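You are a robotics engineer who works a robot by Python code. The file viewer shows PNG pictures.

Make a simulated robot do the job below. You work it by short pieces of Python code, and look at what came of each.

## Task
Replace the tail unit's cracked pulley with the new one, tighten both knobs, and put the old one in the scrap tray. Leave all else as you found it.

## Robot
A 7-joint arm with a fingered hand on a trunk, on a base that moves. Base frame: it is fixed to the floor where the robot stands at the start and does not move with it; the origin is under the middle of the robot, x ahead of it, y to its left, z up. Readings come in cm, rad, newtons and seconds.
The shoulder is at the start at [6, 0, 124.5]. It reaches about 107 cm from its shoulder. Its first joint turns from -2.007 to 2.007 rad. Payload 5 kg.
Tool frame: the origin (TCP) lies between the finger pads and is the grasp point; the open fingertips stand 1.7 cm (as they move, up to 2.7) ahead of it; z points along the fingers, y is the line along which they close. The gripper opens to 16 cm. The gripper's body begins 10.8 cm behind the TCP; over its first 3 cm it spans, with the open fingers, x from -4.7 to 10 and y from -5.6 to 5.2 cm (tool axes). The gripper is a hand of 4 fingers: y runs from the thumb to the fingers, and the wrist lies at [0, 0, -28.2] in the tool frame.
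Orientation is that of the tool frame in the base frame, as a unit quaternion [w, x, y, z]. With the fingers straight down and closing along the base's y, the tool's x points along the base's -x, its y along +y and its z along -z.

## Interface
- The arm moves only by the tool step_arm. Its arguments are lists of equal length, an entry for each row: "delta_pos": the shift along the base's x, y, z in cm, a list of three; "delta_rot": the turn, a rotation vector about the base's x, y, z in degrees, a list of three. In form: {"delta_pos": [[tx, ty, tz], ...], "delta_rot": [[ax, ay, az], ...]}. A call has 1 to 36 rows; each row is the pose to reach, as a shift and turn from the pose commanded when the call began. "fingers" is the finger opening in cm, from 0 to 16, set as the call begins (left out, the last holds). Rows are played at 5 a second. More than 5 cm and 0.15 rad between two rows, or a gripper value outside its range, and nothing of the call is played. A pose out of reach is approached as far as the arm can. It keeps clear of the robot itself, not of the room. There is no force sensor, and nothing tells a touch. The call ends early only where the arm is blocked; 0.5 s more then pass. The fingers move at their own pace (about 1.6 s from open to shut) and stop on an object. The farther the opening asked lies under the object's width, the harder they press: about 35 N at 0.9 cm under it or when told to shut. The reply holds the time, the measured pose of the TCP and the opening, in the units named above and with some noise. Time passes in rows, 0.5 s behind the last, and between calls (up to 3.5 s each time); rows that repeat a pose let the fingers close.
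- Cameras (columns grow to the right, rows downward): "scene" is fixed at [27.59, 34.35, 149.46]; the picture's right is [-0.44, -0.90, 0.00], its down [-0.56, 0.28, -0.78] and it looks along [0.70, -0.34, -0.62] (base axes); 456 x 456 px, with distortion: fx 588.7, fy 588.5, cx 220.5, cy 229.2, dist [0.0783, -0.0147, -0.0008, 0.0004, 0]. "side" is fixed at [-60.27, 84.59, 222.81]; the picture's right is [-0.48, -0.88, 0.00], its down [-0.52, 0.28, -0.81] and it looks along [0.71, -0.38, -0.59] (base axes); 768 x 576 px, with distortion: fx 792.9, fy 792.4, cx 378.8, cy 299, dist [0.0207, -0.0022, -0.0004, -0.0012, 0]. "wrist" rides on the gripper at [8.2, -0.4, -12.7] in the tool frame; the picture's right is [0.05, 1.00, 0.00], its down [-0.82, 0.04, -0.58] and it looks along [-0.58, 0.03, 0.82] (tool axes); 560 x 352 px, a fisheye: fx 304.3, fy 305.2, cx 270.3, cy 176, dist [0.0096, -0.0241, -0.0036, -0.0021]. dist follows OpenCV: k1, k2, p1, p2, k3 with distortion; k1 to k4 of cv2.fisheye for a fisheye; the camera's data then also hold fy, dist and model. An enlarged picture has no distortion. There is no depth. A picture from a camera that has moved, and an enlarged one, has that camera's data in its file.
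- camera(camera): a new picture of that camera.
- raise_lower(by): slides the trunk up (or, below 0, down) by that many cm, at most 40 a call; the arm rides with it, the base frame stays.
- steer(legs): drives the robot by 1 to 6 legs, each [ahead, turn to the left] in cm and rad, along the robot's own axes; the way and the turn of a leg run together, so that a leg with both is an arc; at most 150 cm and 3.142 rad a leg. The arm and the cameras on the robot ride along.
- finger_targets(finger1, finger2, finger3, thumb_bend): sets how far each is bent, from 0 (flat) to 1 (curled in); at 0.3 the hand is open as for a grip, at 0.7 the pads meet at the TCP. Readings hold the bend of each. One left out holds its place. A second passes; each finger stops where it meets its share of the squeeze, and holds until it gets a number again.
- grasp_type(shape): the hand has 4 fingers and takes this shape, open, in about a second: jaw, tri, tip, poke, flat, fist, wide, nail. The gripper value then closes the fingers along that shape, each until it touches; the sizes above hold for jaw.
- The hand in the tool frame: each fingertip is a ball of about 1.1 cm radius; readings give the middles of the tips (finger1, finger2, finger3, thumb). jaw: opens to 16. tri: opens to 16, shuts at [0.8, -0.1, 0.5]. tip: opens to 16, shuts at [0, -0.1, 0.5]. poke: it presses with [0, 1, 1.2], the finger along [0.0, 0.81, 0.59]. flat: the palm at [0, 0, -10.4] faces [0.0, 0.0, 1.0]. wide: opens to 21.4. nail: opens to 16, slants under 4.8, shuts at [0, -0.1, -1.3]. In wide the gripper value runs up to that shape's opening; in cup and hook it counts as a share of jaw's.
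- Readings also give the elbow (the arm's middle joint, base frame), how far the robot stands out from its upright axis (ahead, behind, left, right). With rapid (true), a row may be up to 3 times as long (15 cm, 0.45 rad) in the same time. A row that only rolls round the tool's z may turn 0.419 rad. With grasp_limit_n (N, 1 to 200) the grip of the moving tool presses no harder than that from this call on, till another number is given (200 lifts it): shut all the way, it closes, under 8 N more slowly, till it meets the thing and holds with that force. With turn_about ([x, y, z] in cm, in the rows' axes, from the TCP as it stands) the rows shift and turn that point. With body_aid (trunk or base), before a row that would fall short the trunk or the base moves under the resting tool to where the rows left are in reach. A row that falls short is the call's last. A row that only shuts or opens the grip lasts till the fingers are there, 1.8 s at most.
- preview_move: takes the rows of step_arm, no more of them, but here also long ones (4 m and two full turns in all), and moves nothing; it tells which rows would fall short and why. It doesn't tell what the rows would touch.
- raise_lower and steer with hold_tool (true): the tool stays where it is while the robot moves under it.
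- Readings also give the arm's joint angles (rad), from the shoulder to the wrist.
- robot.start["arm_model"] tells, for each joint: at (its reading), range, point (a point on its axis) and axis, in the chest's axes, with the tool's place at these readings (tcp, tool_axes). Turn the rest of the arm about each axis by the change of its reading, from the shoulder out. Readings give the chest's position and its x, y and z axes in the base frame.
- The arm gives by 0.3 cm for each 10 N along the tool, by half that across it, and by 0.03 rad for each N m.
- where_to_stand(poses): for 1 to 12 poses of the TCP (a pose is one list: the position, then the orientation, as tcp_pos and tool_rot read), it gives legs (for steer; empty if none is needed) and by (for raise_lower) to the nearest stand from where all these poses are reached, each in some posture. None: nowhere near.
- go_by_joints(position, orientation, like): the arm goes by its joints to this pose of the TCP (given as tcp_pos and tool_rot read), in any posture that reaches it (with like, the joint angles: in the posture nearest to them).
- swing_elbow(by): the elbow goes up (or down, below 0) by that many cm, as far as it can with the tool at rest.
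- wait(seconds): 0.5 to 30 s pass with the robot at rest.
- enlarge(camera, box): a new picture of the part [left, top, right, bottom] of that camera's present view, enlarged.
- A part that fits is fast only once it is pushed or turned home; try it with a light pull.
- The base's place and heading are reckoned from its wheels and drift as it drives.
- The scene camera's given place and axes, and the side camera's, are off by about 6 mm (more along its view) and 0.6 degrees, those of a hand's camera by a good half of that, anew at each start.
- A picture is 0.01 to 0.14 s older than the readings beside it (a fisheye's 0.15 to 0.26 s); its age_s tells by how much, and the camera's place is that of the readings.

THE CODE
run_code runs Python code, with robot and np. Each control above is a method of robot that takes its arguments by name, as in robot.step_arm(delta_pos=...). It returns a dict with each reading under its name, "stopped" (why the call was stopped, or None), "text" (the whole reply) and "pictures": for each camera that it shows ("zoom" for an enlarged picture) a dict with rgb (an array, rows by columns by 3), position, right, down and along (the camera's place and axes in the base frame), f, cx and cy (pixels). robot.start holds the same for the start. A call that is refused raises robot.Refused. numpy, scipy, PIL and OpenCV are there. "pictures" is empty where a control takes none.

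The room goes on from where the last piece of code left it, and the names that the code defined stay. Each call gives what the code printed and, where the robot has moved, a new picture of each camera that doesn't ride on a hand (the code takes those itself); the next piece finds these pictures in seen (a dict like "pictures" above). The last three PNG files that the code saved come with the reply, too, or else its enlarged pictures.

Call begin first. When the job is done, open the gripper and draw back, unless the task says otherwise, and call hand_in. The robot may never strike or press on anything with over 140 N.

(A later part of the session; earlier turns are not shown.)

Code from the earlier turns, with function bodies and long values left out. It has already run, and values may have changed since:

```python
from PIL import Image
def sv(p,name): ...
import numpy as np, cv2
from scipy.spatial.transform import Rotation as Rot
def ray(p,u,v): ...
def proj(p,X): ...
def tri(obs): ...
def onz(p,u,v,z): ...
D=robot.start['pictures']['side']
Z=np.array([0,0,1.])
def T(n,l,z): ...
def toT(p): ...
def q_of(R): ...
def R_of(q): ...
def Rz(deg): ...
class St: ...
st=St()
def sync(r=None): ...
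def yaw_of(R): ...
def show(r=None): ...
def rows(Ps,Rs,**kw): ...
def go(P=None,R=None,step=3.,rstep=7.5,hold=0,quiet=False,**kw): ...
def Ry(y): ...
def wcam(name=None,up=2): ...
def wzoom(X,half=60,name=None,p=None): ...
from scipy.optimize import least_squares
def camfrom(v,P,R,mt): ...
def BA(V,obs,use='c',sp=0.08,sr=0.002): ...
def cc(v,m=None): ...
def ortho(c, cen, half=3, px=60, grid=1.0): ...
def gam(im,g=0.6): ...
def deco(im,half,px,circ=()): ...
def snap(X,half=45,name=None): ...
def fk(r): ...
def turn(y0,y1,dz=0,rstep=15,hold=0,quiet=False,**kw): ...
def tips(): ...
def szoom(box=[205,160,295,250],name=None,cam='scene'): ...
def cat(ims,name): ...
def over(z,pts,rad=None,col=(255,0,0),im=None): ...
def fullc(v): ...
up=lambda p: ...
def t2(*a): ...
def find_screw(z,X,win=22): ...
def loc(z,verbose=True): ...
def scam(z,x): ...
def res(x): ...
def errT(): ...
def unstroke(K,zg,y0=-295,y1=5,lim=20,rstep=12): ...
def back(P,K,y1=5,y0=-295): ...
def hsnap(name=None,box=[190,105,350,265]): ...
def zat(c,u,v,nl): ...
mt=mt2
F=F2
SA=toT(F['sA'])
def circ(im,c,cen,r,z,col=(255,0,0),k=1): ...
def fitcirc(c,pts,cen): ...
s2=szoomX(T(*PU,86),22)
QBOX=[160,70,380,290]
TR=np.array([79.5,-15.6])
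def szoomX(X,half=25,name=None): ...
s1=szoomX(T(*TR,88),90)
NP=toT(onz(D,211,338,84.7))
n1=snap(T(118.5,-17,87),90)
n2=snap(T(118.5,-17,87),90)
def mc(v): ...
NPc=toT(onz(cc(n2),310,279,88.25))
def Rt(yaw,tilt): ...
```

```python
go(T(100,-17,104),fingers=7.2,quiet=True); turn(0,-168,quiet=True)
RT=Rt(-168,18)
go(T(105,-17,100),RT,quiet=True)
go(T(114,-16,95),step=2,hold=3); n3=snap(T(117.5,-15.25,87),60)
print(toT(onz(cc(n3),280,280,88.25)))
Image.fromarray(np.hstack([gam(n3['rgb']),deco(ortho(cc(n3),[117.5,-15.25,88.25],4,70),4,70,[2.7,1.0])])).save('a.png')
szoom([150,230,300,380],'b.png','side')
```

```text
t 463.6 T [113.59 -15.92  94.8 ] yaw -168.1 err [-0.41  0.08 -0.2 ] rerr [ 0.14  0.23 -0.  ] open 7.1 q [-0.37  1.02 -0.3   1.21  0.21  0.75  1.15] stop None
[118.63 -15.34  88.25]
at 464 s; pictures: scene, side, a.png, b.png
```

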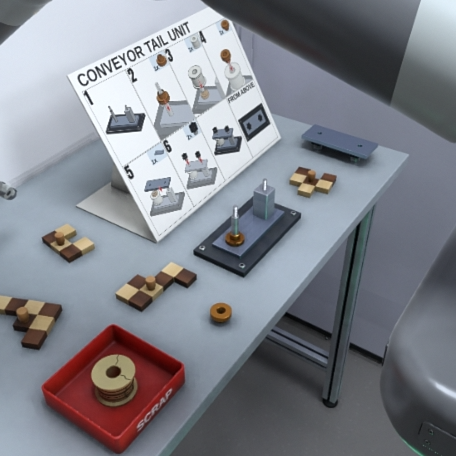

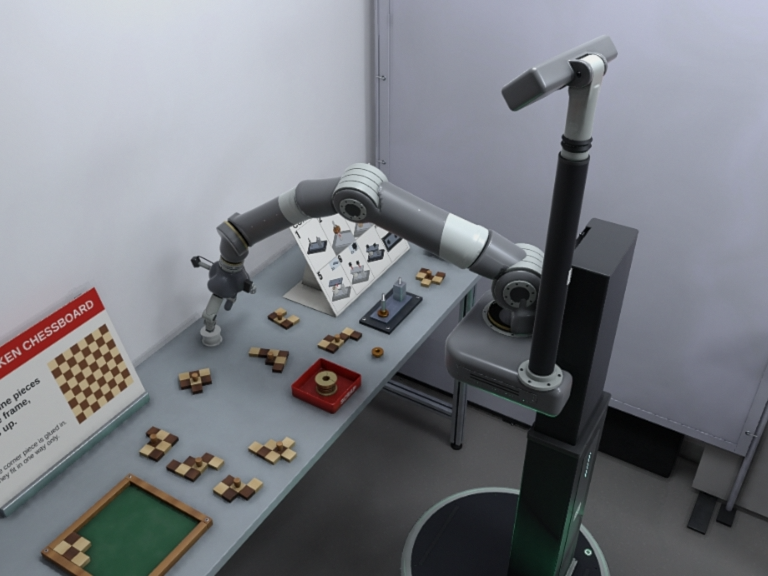

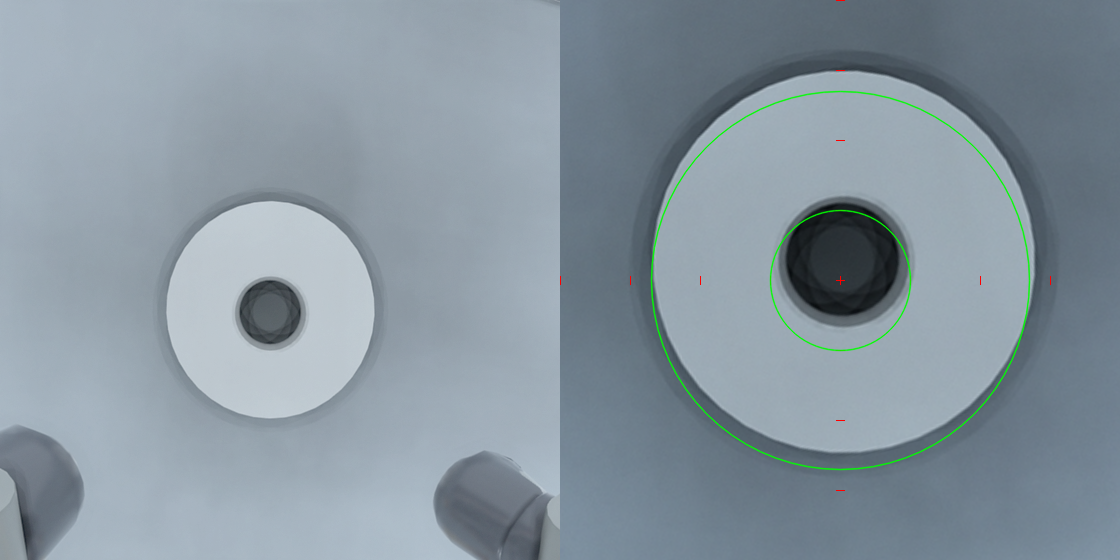

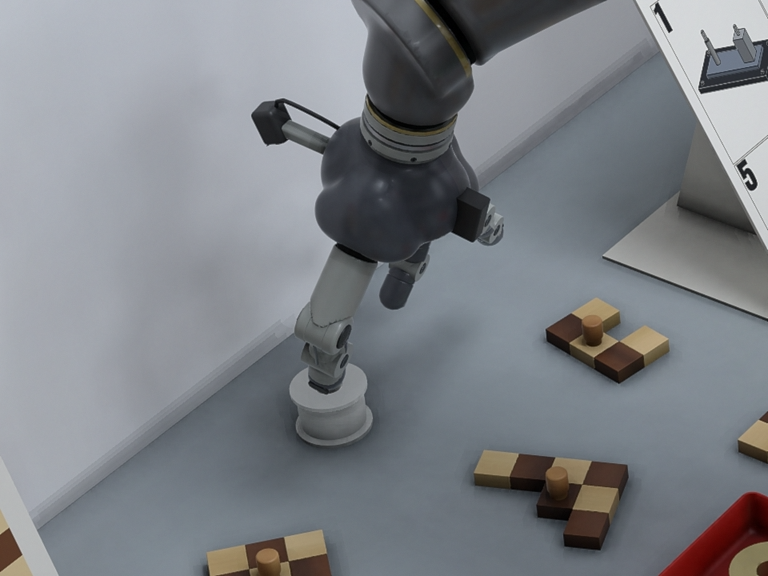

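```python
NPc=np.array([117.77,-15.3])
tz=RT[:,2]; Pg=T(*NPc,86.75)-tz*1.05-RT[:,1]*(-0.05)
go(Pg+Z*5.5,step=1.5,quiet=True); go(Pg,step=0.8,hold=2)
h0=hsnap(box=QBOX); d0=szoom([175,290,255,360],cam='side')
cat([h0],'a.png'); sv(d0,'b.png')
```

```text
t 466.5 T [117.19 -15.24  87.7 ] yaw -168.2 err [-0.27  0.18 -0.05] rerr [ 0.29  0.32 -0.09] open 7.1 q [-0.33  1.25 -0.29  0.95  0.21  0.79  1.17] stop None
at 467 s; pictures: scene, side, a.png, b.png
```

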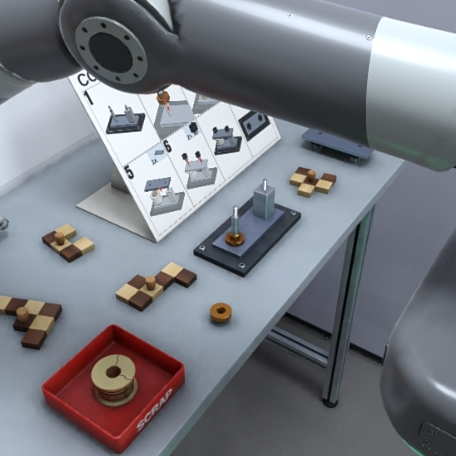

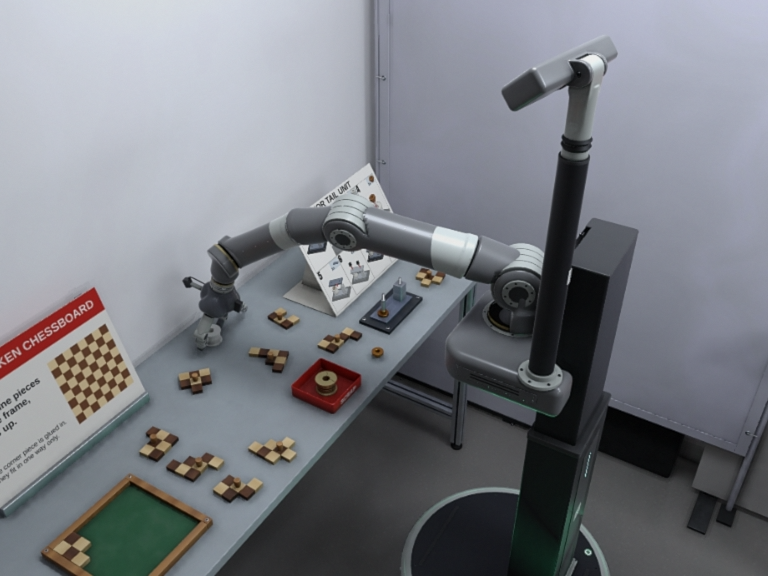

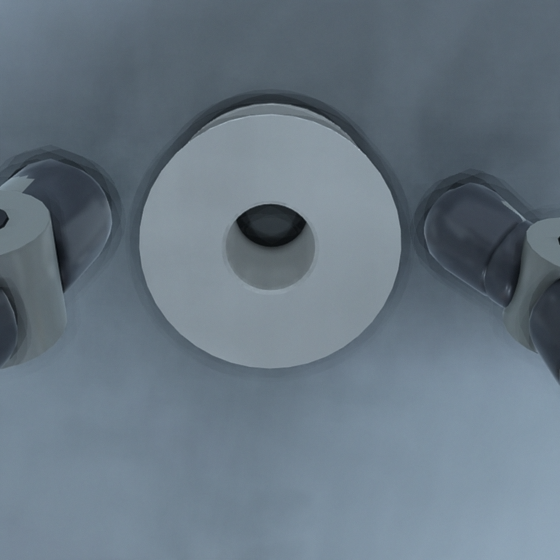

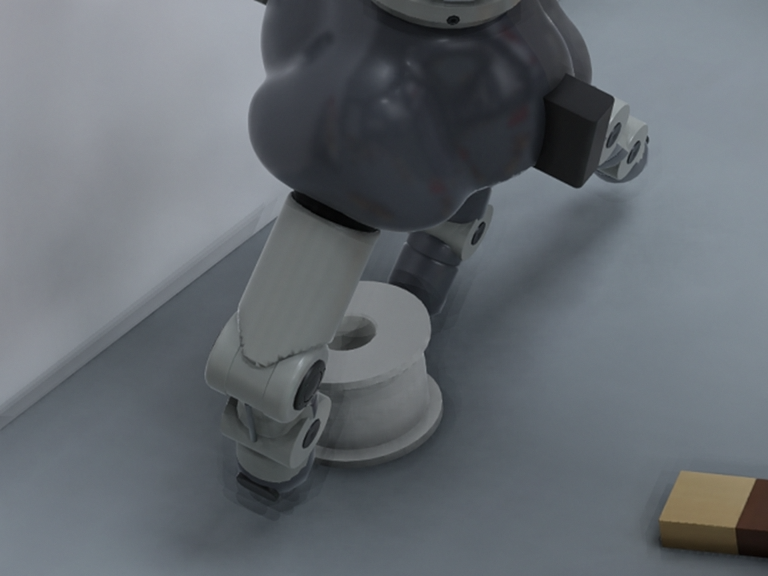

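```python
def fit_disc(c,pts,R_known,nrm0,z0):
    # circle of known radius: centre (3) with given normal
    def res(x):
        out=[]
        for u,v in pts:
            o,d=ray(c,u,v); t=((x-o)@nrm0)/(d@nrm0); out.append(np.linalg.norm(o+t*d-x)-R_known)
        return out
    s=least_squares(res,z0); return s.x,np.abs(s.fun).max()
X,e=fit_disc(cc(h0),[(139,243),(401,243),(270,114),(270,368)],2.7,Z,T(*NPc,88.3)); print(toT(X),e)
print('ball',toT(st.P+tz*1.05), proj(cc(h0),[st.P+st.R@np.array([0,y,1.05]) for y in (-4.5,0,4.4)]))
d=(X-(st.P+tz*1.05))*[1,1,0]; xh=RT[:,0]*[1,1,0]; xh/=np.linalg.norm(xh); dx=d@xh; print('dx',dx,'dy',d@RT[:,1])
if abs(dx)>0.06: go(st.P+xh*dx,hold=2)
r=robot.finger_targets(finger2=0.635,thumb_bend=0.635); st.r=r; r=robot.wait(seconds=1.0); st.r=r; print(r['fingertips'],r['opening'],r['bend'])
h1=hsnap(box=QBOX)
go(st.P+Z*1.5,step=0.3,hold=2); print(st.r['fingertips'],st.r['opening'])
h2=hsnap(box=QBOX); cat([h1,h2],'a.png'); szoom([175,290,255,360],'b.png','side')
```

```text
[117.65 -15.42  88.52] 0.005205268528783336
ball [117.78 -15.35  86.75] [[ 71.37 212.85]
 [268.73 221.31]
 [459.1  229.48]]
dx -0.14418865529849784 dy 0.0467403536173843
t 467.2 T [116.98 -15.19  87.62] yaw -168.2 err [-0.35  0.25 -0.13] rerr [ 0.29  0.32 -0.09] open 7.1 q [-0.34  1.24 -0.29  0.96  0.21  0.78  1.17] stop None
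[[2.97, 12.4, -1.48], [0.03, 3.98, 0.77], [-2.97, 12.39, -1.52], [-0.05, -2.37, 0.28]] 13.64 [0.02, 0.55, 0.02, 0.64]
t 470.9 T [117.2  -15.2   89.02] yaw -168.1 err [-0.12  0.25 -0.23] rerr [ 0.25  0.08 -0.06] open 13.63 q [-0.34  1.22 -0.3   0.97  0.2   0.8   1.16] stop None
[[2.97, 12.4, -1.48], [-0.05, 4.05, 0.81], [-2.97, 12.39, -1.52], [0.02, -2.33, 0.32]] 13.63
at 471 s; pictures: scene, side, a.png, b.png
```

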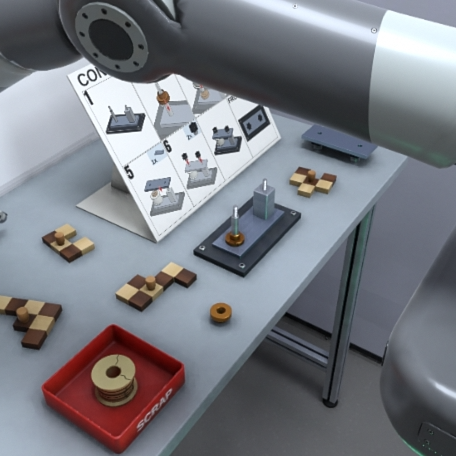

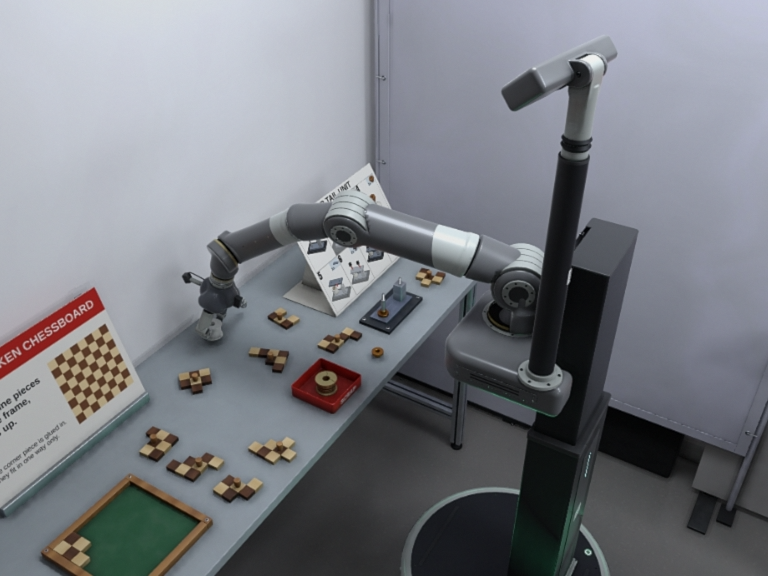

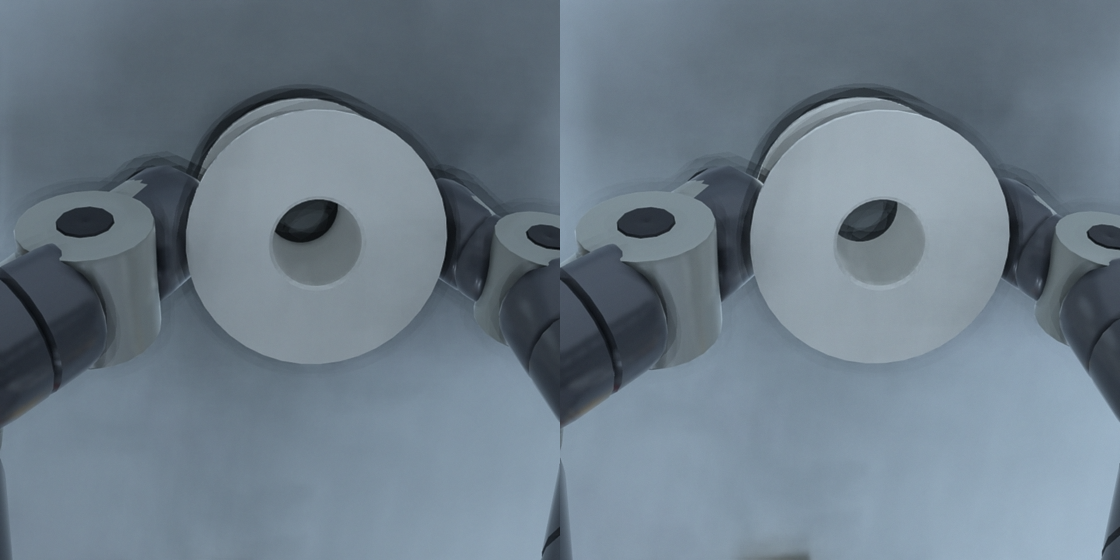

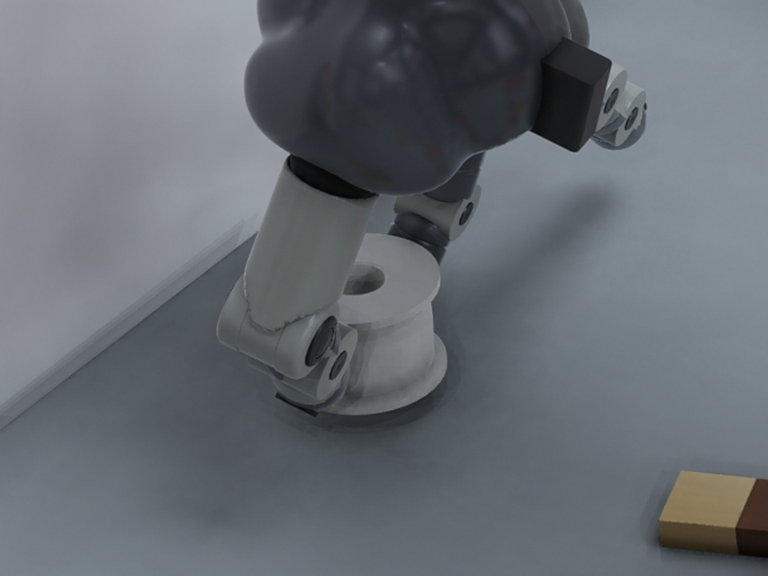

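```python
go(st.P+T(-1.5,0,6),step=1,quiet=True); go(T(104,-17,100),step=2,quiet=True); go(T(85,-28,101),step=2.5,quiet=True)
go(T(SA[0],SA[1],101),Rt(-235,18),step=2,rstep=6,hold=3)
print(st.r['fingertips'])
h3=hsnap(box=[190,80,380,270]); s3=szoomX(T(SA[0],SA[1],97),45)
Image.fromarray(cv2.resize(gam(h3['rgb'],0.8),None,fx=2,fy=2,interpolation=cv2.INTER_CUBIC)).save('a.png')
Image.fromarray(cv2.resize(gam(s3['rgb'],1.2),None,fx=2,fy=2,interpolation=cv2.INTER_CUBIC)).save('b.png')
```

```text
t 480.0 T [ 82.37 -47.66 100.85] yaw 125.0 err [-0.16  0.01 -0.15] rerr [-0.03 -0.02 -0.03] open 13.62 q [-0.59  0.52 -0.91  2.27  0.46  0.4   1.74] stop None
[[2.97, 12.4, -1.48], [-0.05, 4.05, 0.81], [-2.97, 12.39, -1.52], [0.02, -2.33, 0.32]]
at 480 s; pictures: scene, side, a.png, b.png
```

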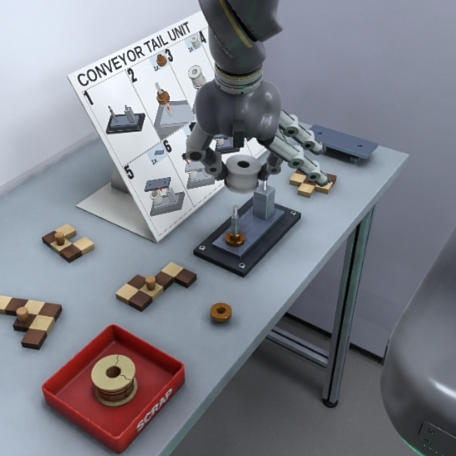

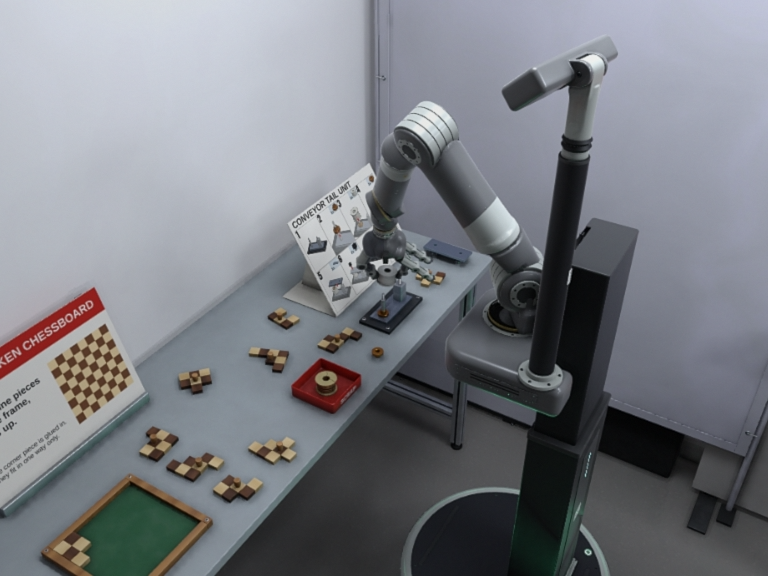

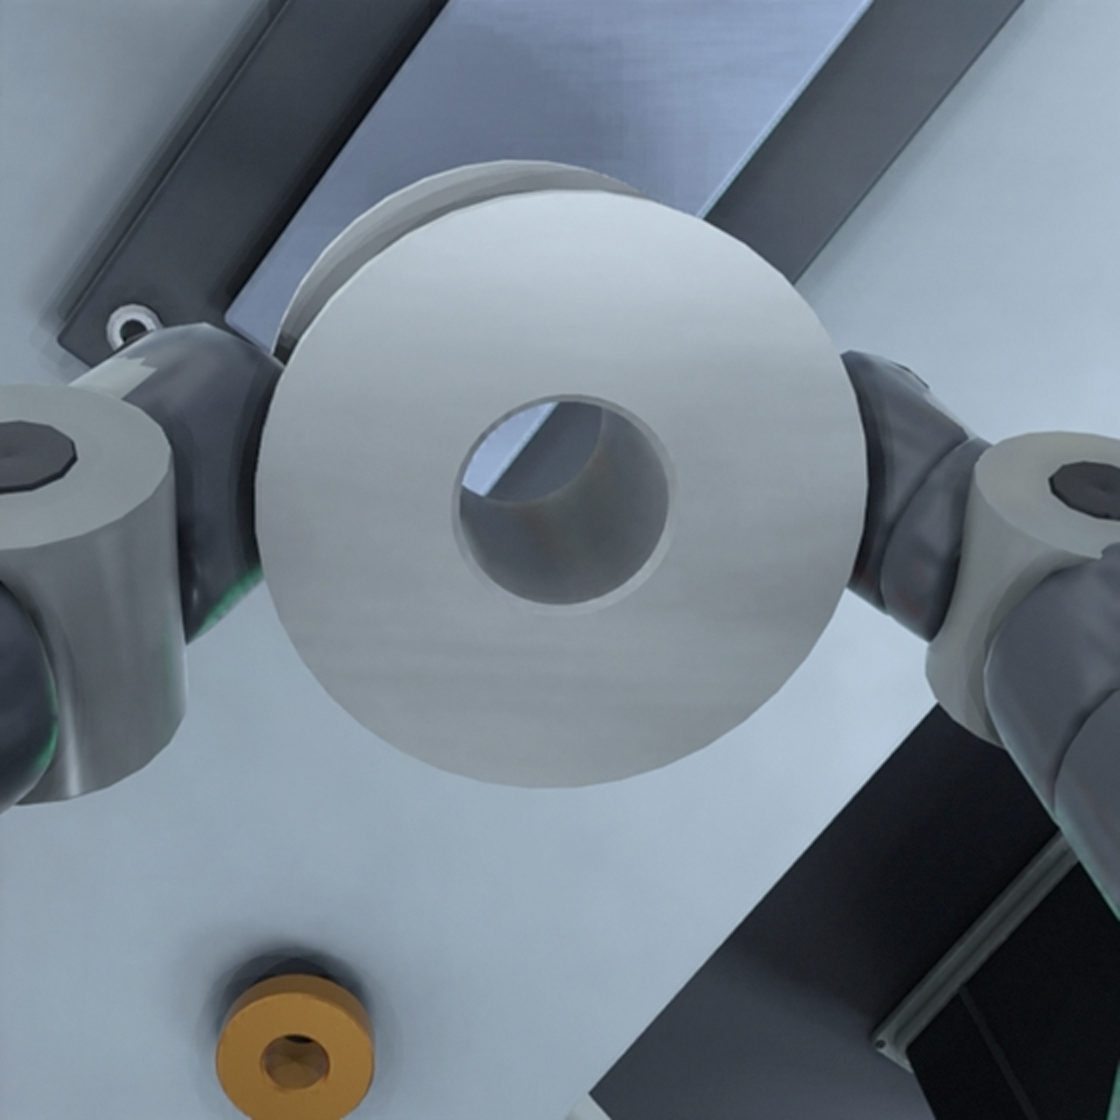

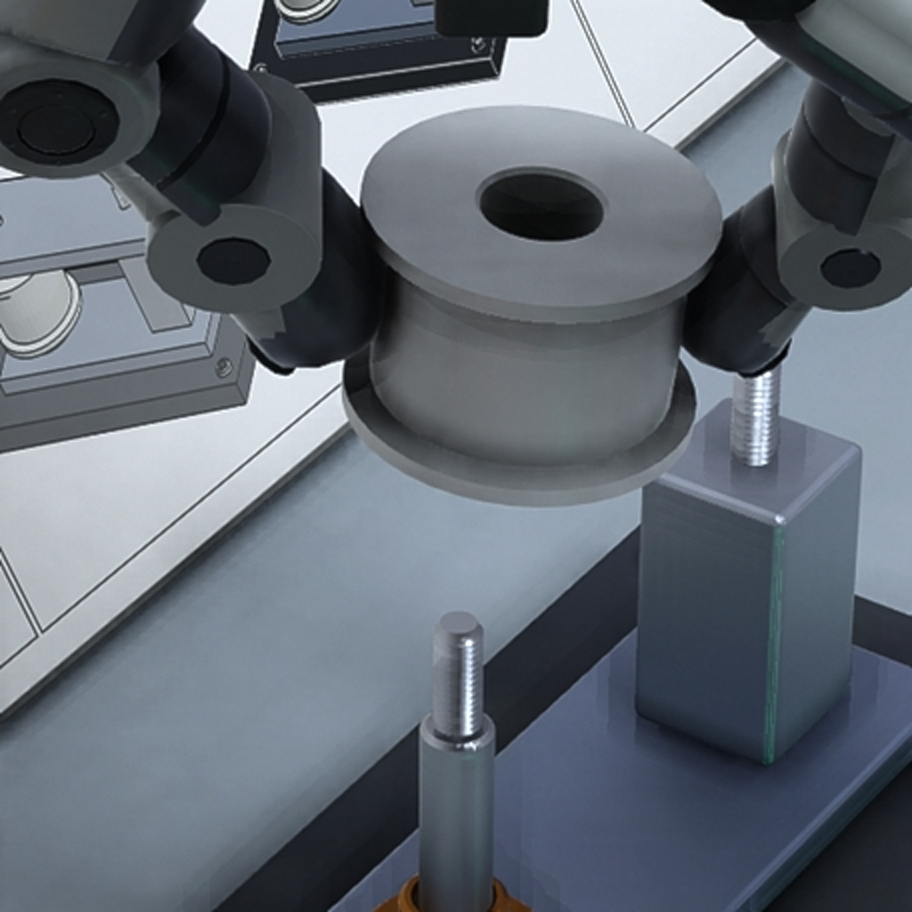

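```python
def hp(pts): return [((u-0.5)/2,(v-0.5)/2) for u,v in pts]
def circ_res(c,pts,C,nrm,rad):
    out=[]
    for u,v in pts:
        o,d=ray(c,u,v); t=((C-o)@nrm)/(d@nrm); out.append(np.linalg.norm(o+t*d-C)-rad)
    return out
wt=hp([(256,490),(867,490),(575,190),(550,788),(340,290),(790,282),(790,675),(330,690)])
wb=hp([(510,160),(400,191),(310,275),(600,174),(275,345)])
wbb=hp([(465,488),(520,505),(575,485),(604,420)]); wbt=hp([(458,500),(668,497),(565,402),(560,604)])
stp=hp([(361,200),(722,215),(541,105),(545,304)]); sbt=hp([(345,412),(540,506),(693,432),(440,487),(630,488)])
def resid(x,use_scene=True):
    C=x[:3]; a=np.array([x[3],x[4],1.]); a/=np.linalg.norm(a); H=x[5]; rb=x[6]; off=x[7:10]
    r_=circ_res(cc(h3),wt,C,a,2.7)+circ_res(cc(h3),wb,C-a*(H-0.1),a,2.7)+circ_res(cc(h3),wbb,C-a*(H-0.08),a,rb)+circ_res(cc(h3),wbt,C-a*0.08,a,rb)
    r2=circ_res(s3,stp,C+off,a,2.7)+circ_res(s3,sbt,C+off-a*H,a,2.7)
    return np.r_[r_,np.array(r2)*(1 if use_scene else 0),off*0.15,(H-3.6)*0.3]
for us in (False,True):
    s=least_squares(resid,np.r_[st.P,0,0,3.6,0.95,0,0,0],args=(us,)); x=s.x; a=np.array([x[3],x[4],1.]); a/=np.linalg.norm(a)
    print(toT(x[:3]),'tilt',np.degrees(toT(a)[:2]),'H',x[5],'rb',x[6],'off',toT(x[7:]),'max',np.abs(s.fun).max())
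Ct=st.R.T@(x[:3]-st.P); at=st.R.T@a; Hp=x[5]; Cb=Ct-at*Hp; print(Ct,Cb,at)
ax=np.cross(a,Z); Rfix=Rot.from_rotvec(ax/np.linalg.norm(ax)*np.arcsin(np.linalg.norm(ax))).as_matrix()@st.R
def ppose(zb,off=(0,0)): return T(SA[0]+off[0],SA[1]+off[1],zb)-Rfix@Cb
go(ppose(95.5),Rfix,step=0.7,rstep=2,hold=3)
h4=hsnap(box=[190,80,380,270]); s4=szoomX(T(SA[0],SA[1],94),45)
im=cv2.resize(gam(s4['rgb'],1.1),(912,912),interpolation=cv2.INTER_CUBIC)
for z_ in (95.5,99.1): circ(im,s4,SA,2.7,z_,(255,0,0),2)
circ(im,s4,SA,0.3,94.06,(0,255,0),2)
Image.fromarray(im).save('b.png'); sv(h4,'a.png')
```

```text
[ 81.81 -48.57 101.7 ] tilt [-3.85 -2.38] H 3.522914974992897 rb 0.9348823228798816 off [0. 0. 0.] max 0.02880321147890319
[ 81.79 -48.55 101.67] tilt [-4.09 -1.77] H 3.5790606591333574 rb 0.9493225693955881 off [-0.1   0.24 -0.12] max 0.042249073543384474
[ 0.48  1.11 -0.55] [-0.57  0.84  2.87] [ 0.29  0.08 -0.95]
t 481.7 T [ 83.   -46.79  98.13] yaw 126.3 err [-0.23  0.03 -0.2 ] rerr [ 0.16 -0.15  0.04] open 13.62 q [-0.58  0.62 -0.85  2.21  0.41  0.44  1.81] stop None
at 482 s; pictures: scene, side, b.png, a.png
```

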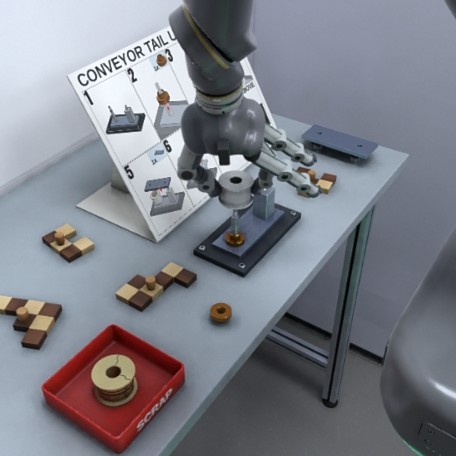

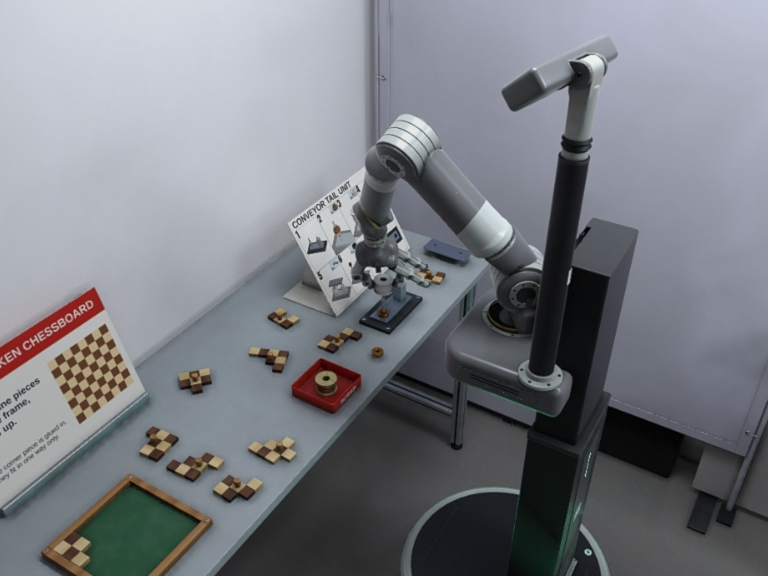

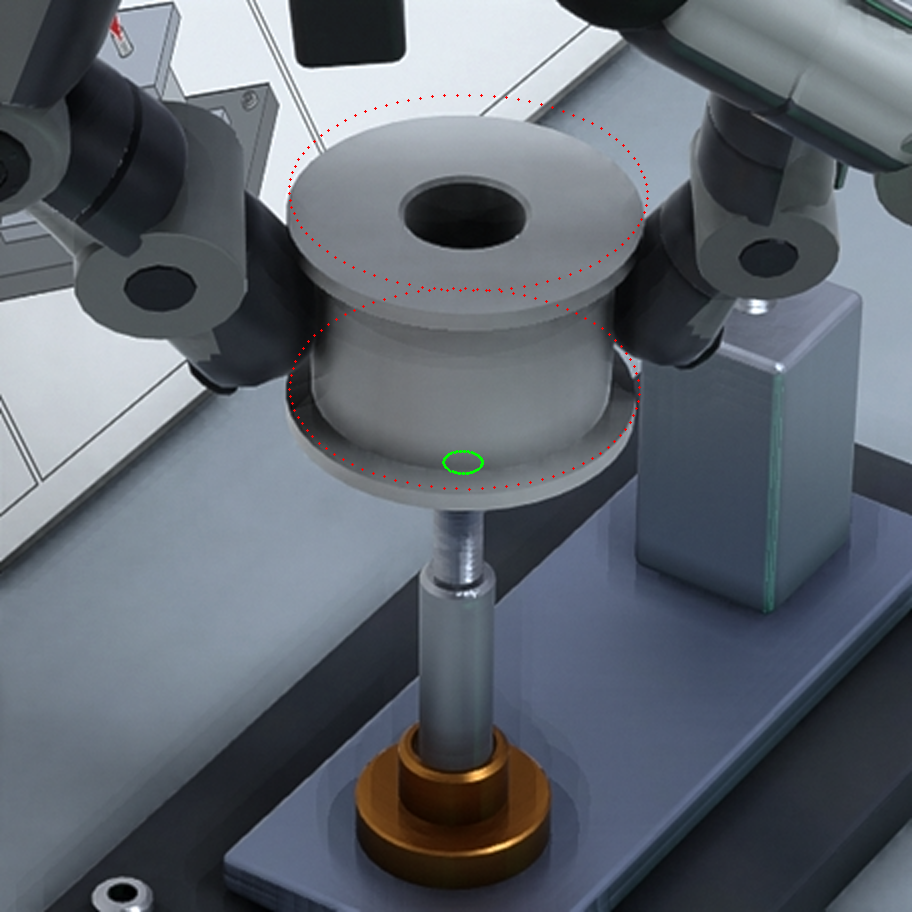

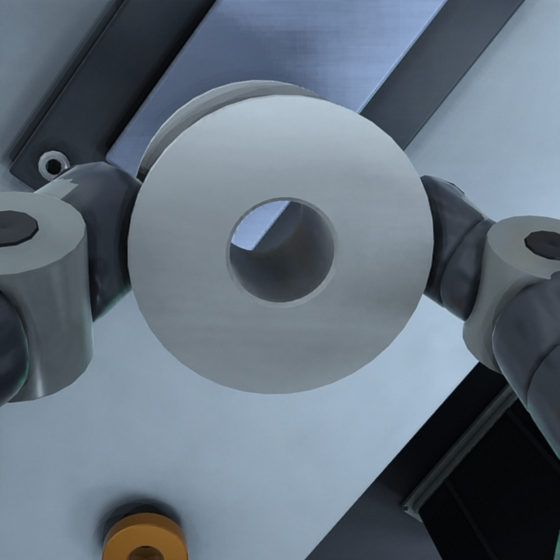

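```python
print(proj(cc(h4),[F['sA'],T(SA[0],SA[1],95.5)]), loc(h4))
ims=[]
for zb in (94.4,93.4,92.5):
    go(ppose(zb),step=0.4,hold=2,quiet=True); e=errT(); print(zb,e)
    h=hsnap(box=[230,125,330,225]); im=gam(h['rgb'],0.8).copy(); circ(im,cc(h),SA,0.3,94.06,(255,0,0)); ims.append(im)
    if e[2]>0.3: break
cat(ims,'a.png'); szoomX(T(SA[0],SA[1],92),45,'b.png')
```

```text
[[251.59 193.67]
 [258.73 207.63]] None
94.4 [-0.05  0.01 -0.12]
93.4 [-0.07  0.02 -0.09]
92.5 [-0.04  0.15 -0.1 ]
at 485 s; pictures: scene, side, a.png, b.png
```

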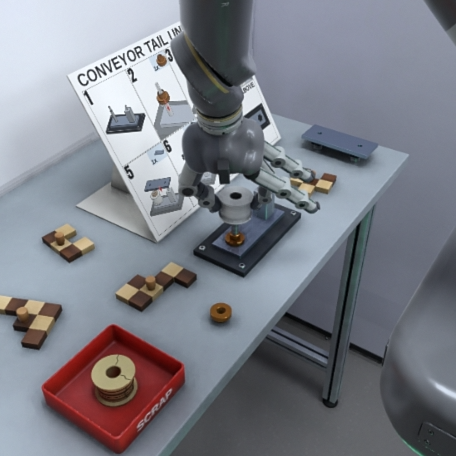

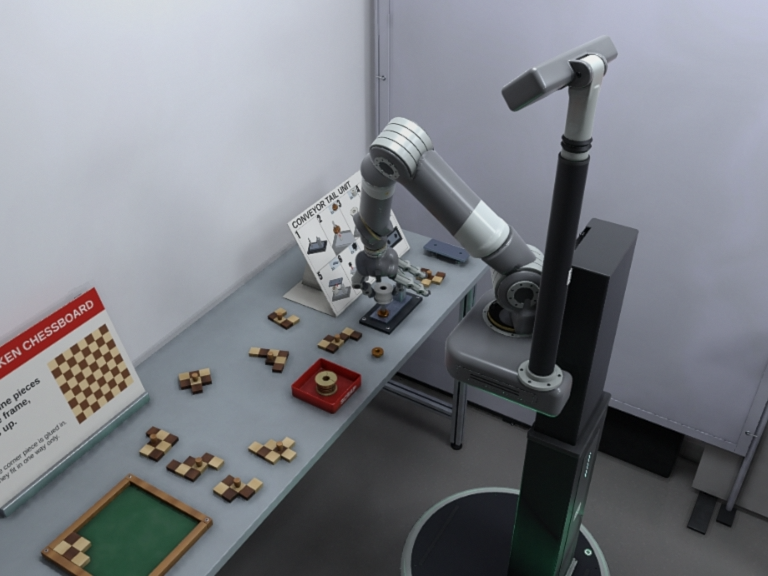

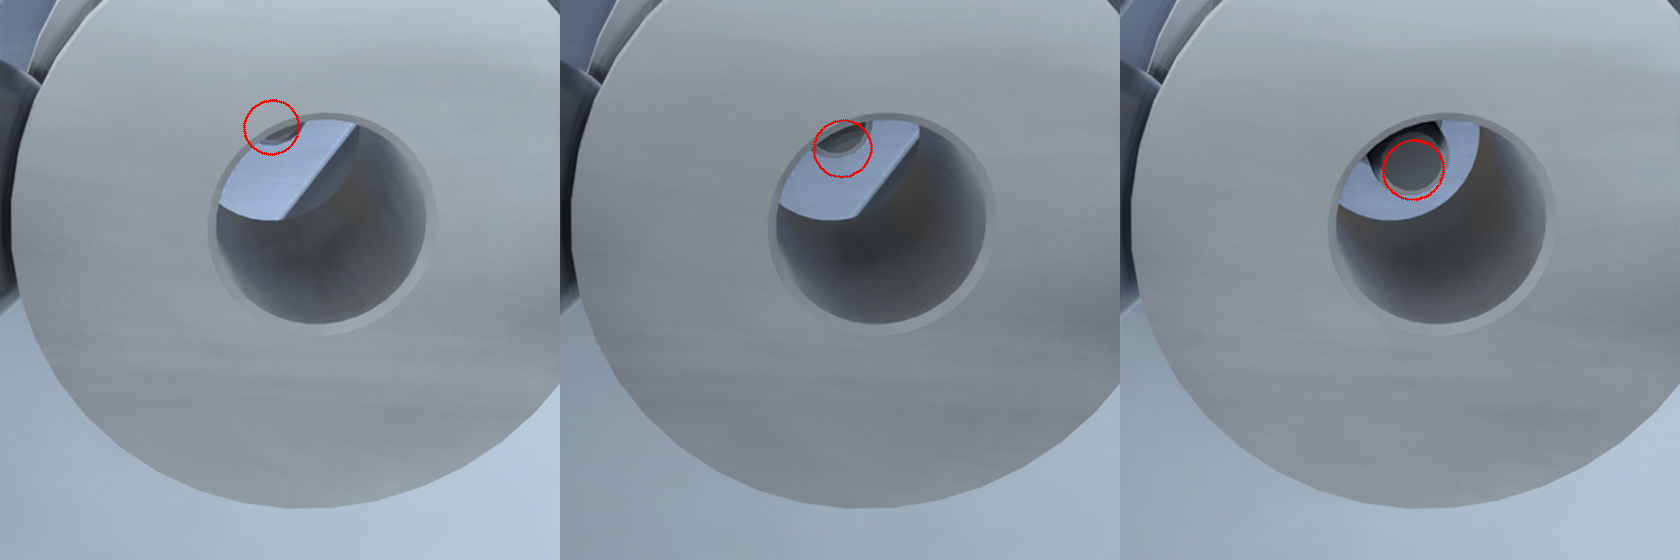

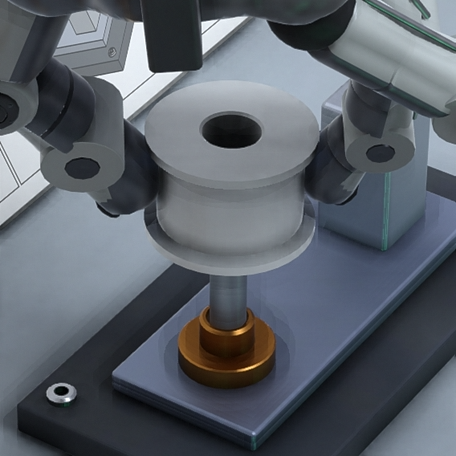

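```python
ims=[]
for zb in (91.3,90.3,89.3):
    go(ppose(zb),step=0.35,hold=2,quiet=True); e=errT(); print(zb,e)
    h=hsnap(box=[230,125,330,225]); im=gam(h['rgb'],0.8).copy(); circ(im,cc(h),SA,0.3,94.06,(255,0,0)); ims.append(im)
    if e[2]>0.3: break
cat(ims,'a.png'); z=szoomX(T(SA[0],SA[1],90.5),35); Image.fromarray(cv2.resize(z['rgb'],None,fx=1.5,fy=1.5,interpolation=cv2.INTER_CUBIC)).save('b.png')
```

```text
91.3 [-0.03 -0.07 -0.22]
90.3 [-0.18  0.07 -0.02]
89.3 [-0.   -0.03 -0.09]
at 489 s; pictures: scene, side, a.png, b.png
```

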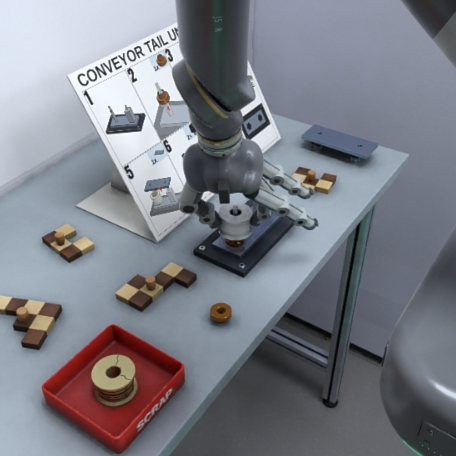

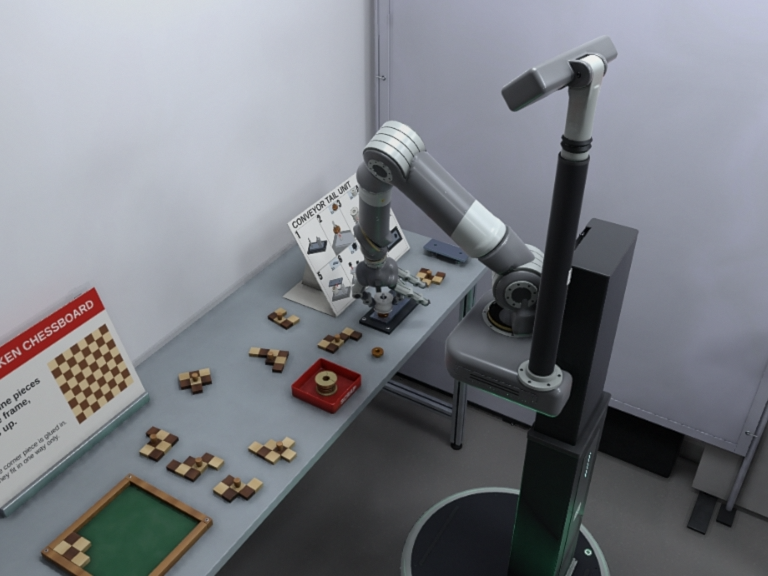

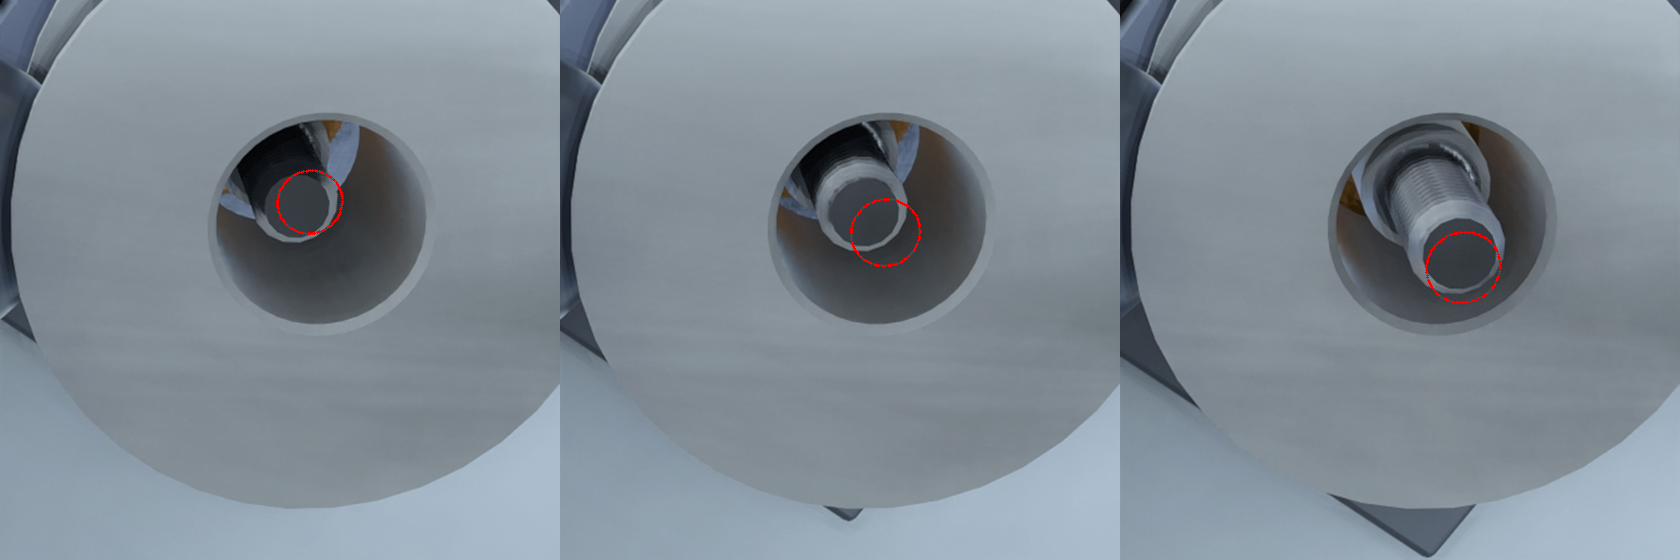

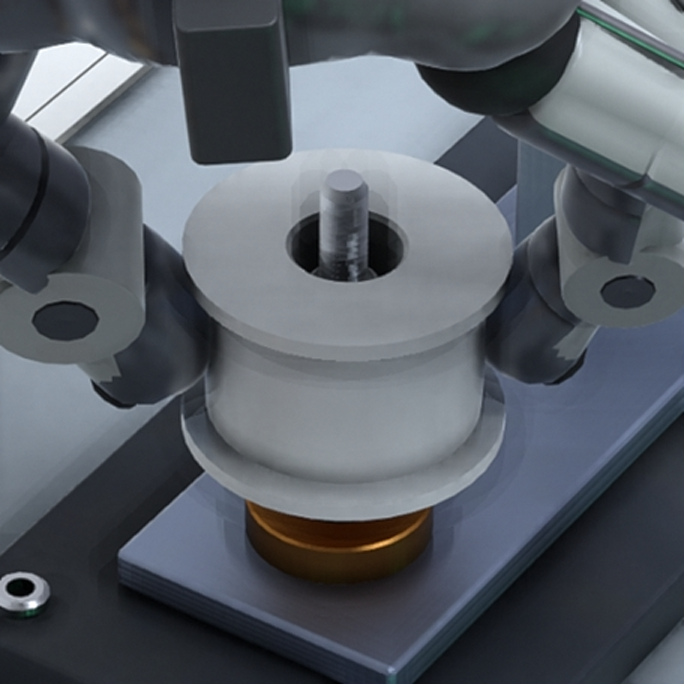

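```python
off=np.array([0.574,-0.819])*0.06+np.array([0.82,0.57])*0.03
ims=[];hs=[]
for zb in (88.85,88.5,88.2,87.9,87.7):
    go(ppose(zb,off),step=0.15,hold=2,quiet=True); e=errT(); print(zb,e)
    ims.append(szoomX(T(SA[0],SA[1],90),32))
    h=hsnap(box=[230,125,330,225]); im=gam(h['rgb'],0.8).copy(); circ(im,cc(h),SA,0.3,94.06,(255,0,0)); hs.append(im)
    if e[2]>0.25: break
cat(ims[-4:],'a.png'); cat(hs[-3:],'b.png')
```

```text
88.85 [-0.03 -0.01 -0.1 ]
88.5 [-0.04  0.21 -0.08]
88.2 [-0.05  0.13 -0.08]
87.9 [-0.01 -0.02 -0.09]
87.7 [ 0.06  0.04 -0.07]
at 494 s; pictures: scene, side, a.png, b.png
```

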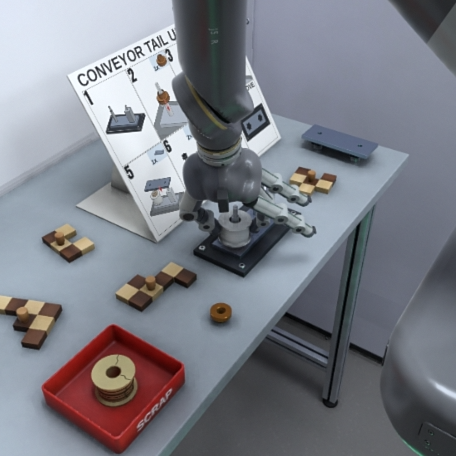

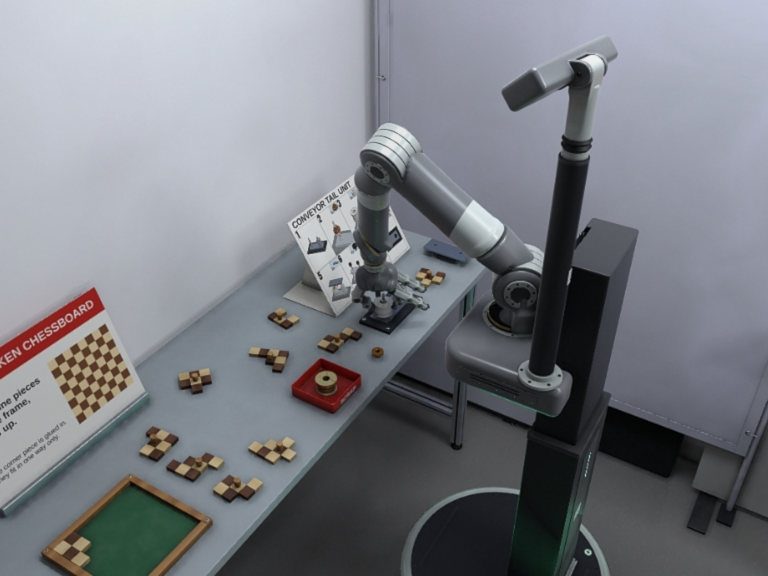

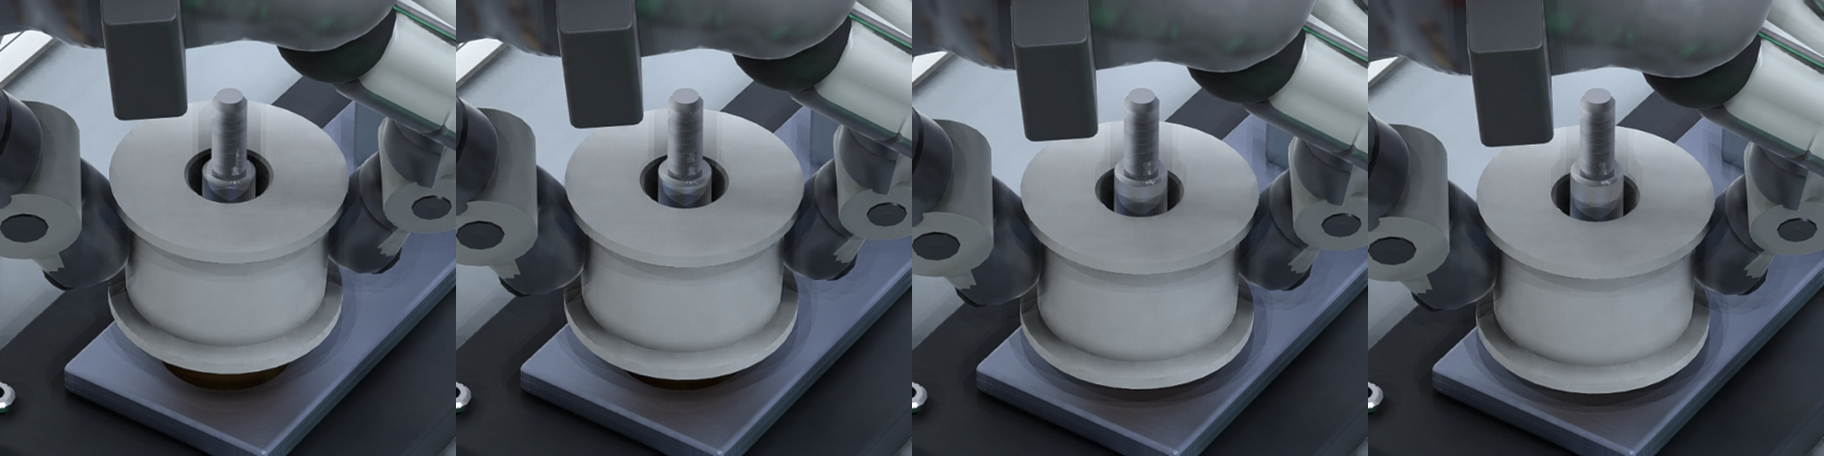

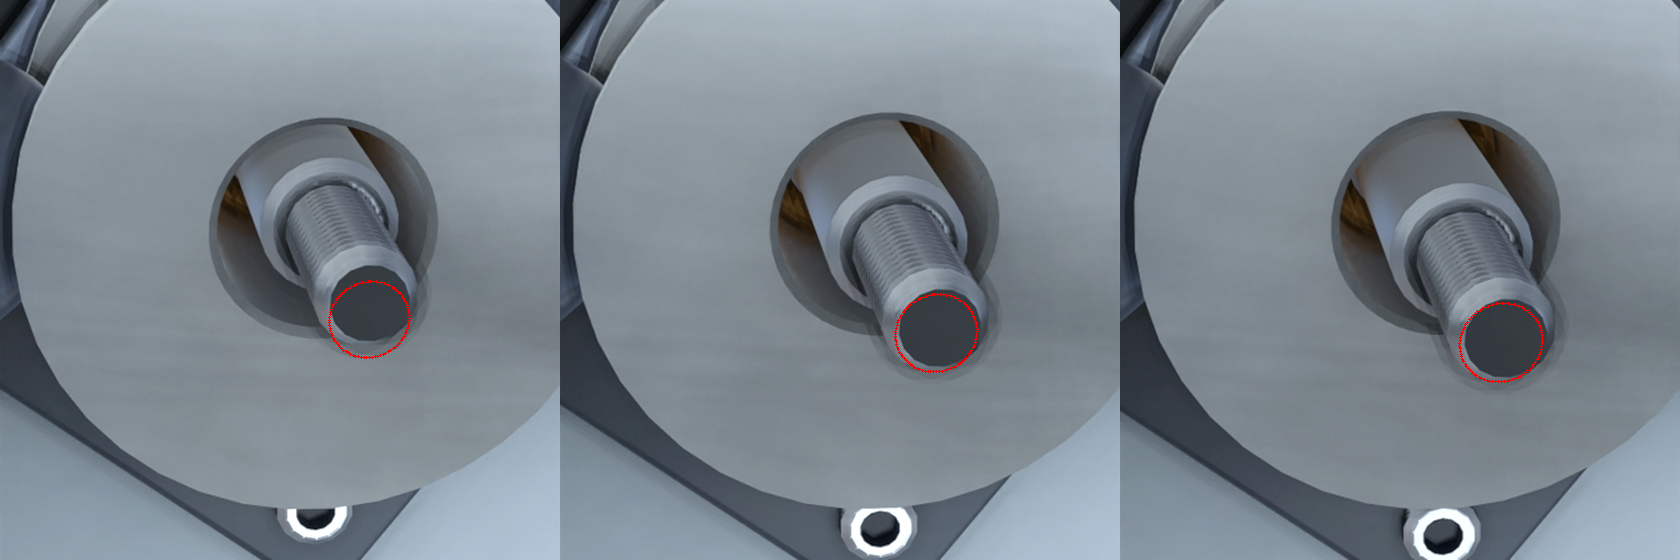

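```python
for zb in (87.5,87.35):
    go(ppose(zb,off),step=0.15,hold=2,quiet=True); e=errT(); print(zb,e)
go(ppose(87.48,off),hold=1,quiet=True)
r=robot.finger_targets(finger2=0.47,thumb_bend=0.53); st.r=r; print(r['fingertips'])
go(hold=1,quiet=True); sA1=szoomX(T(SA[0],SA[1],90),35)
go(st.P+Z*5,step=0.6,quiet=True); go(T(SA[0],SA[1],101),Ry(-235),step=1.5,hold=2)
sA2=szoomX(T(SA[0],SA[1],90),35)
cat([s2,sA1,sA2],'a.png')
```

```text
87.5 [-0.04  0.14  0.04]
87.35 [-0.02  0.12  0.03]
[[2.97, 12.4, -1.48], [0.01, 5.59, 0.75], [-2.97, 12.39, -1.52], [0.09, -4.61, 0.38]]
t 501.1 T [ 82.38 -47.46 100.61] yaw 125.2 err [-0.16  0.22 -0.39] rerr [ 0.09 -0.24  0.18] open 15.93 q [-0.27  0.55 -0.73  2.06  0.33  0.85  1.51] stop None
at 501 s; pictures: scene, side, a.png
```

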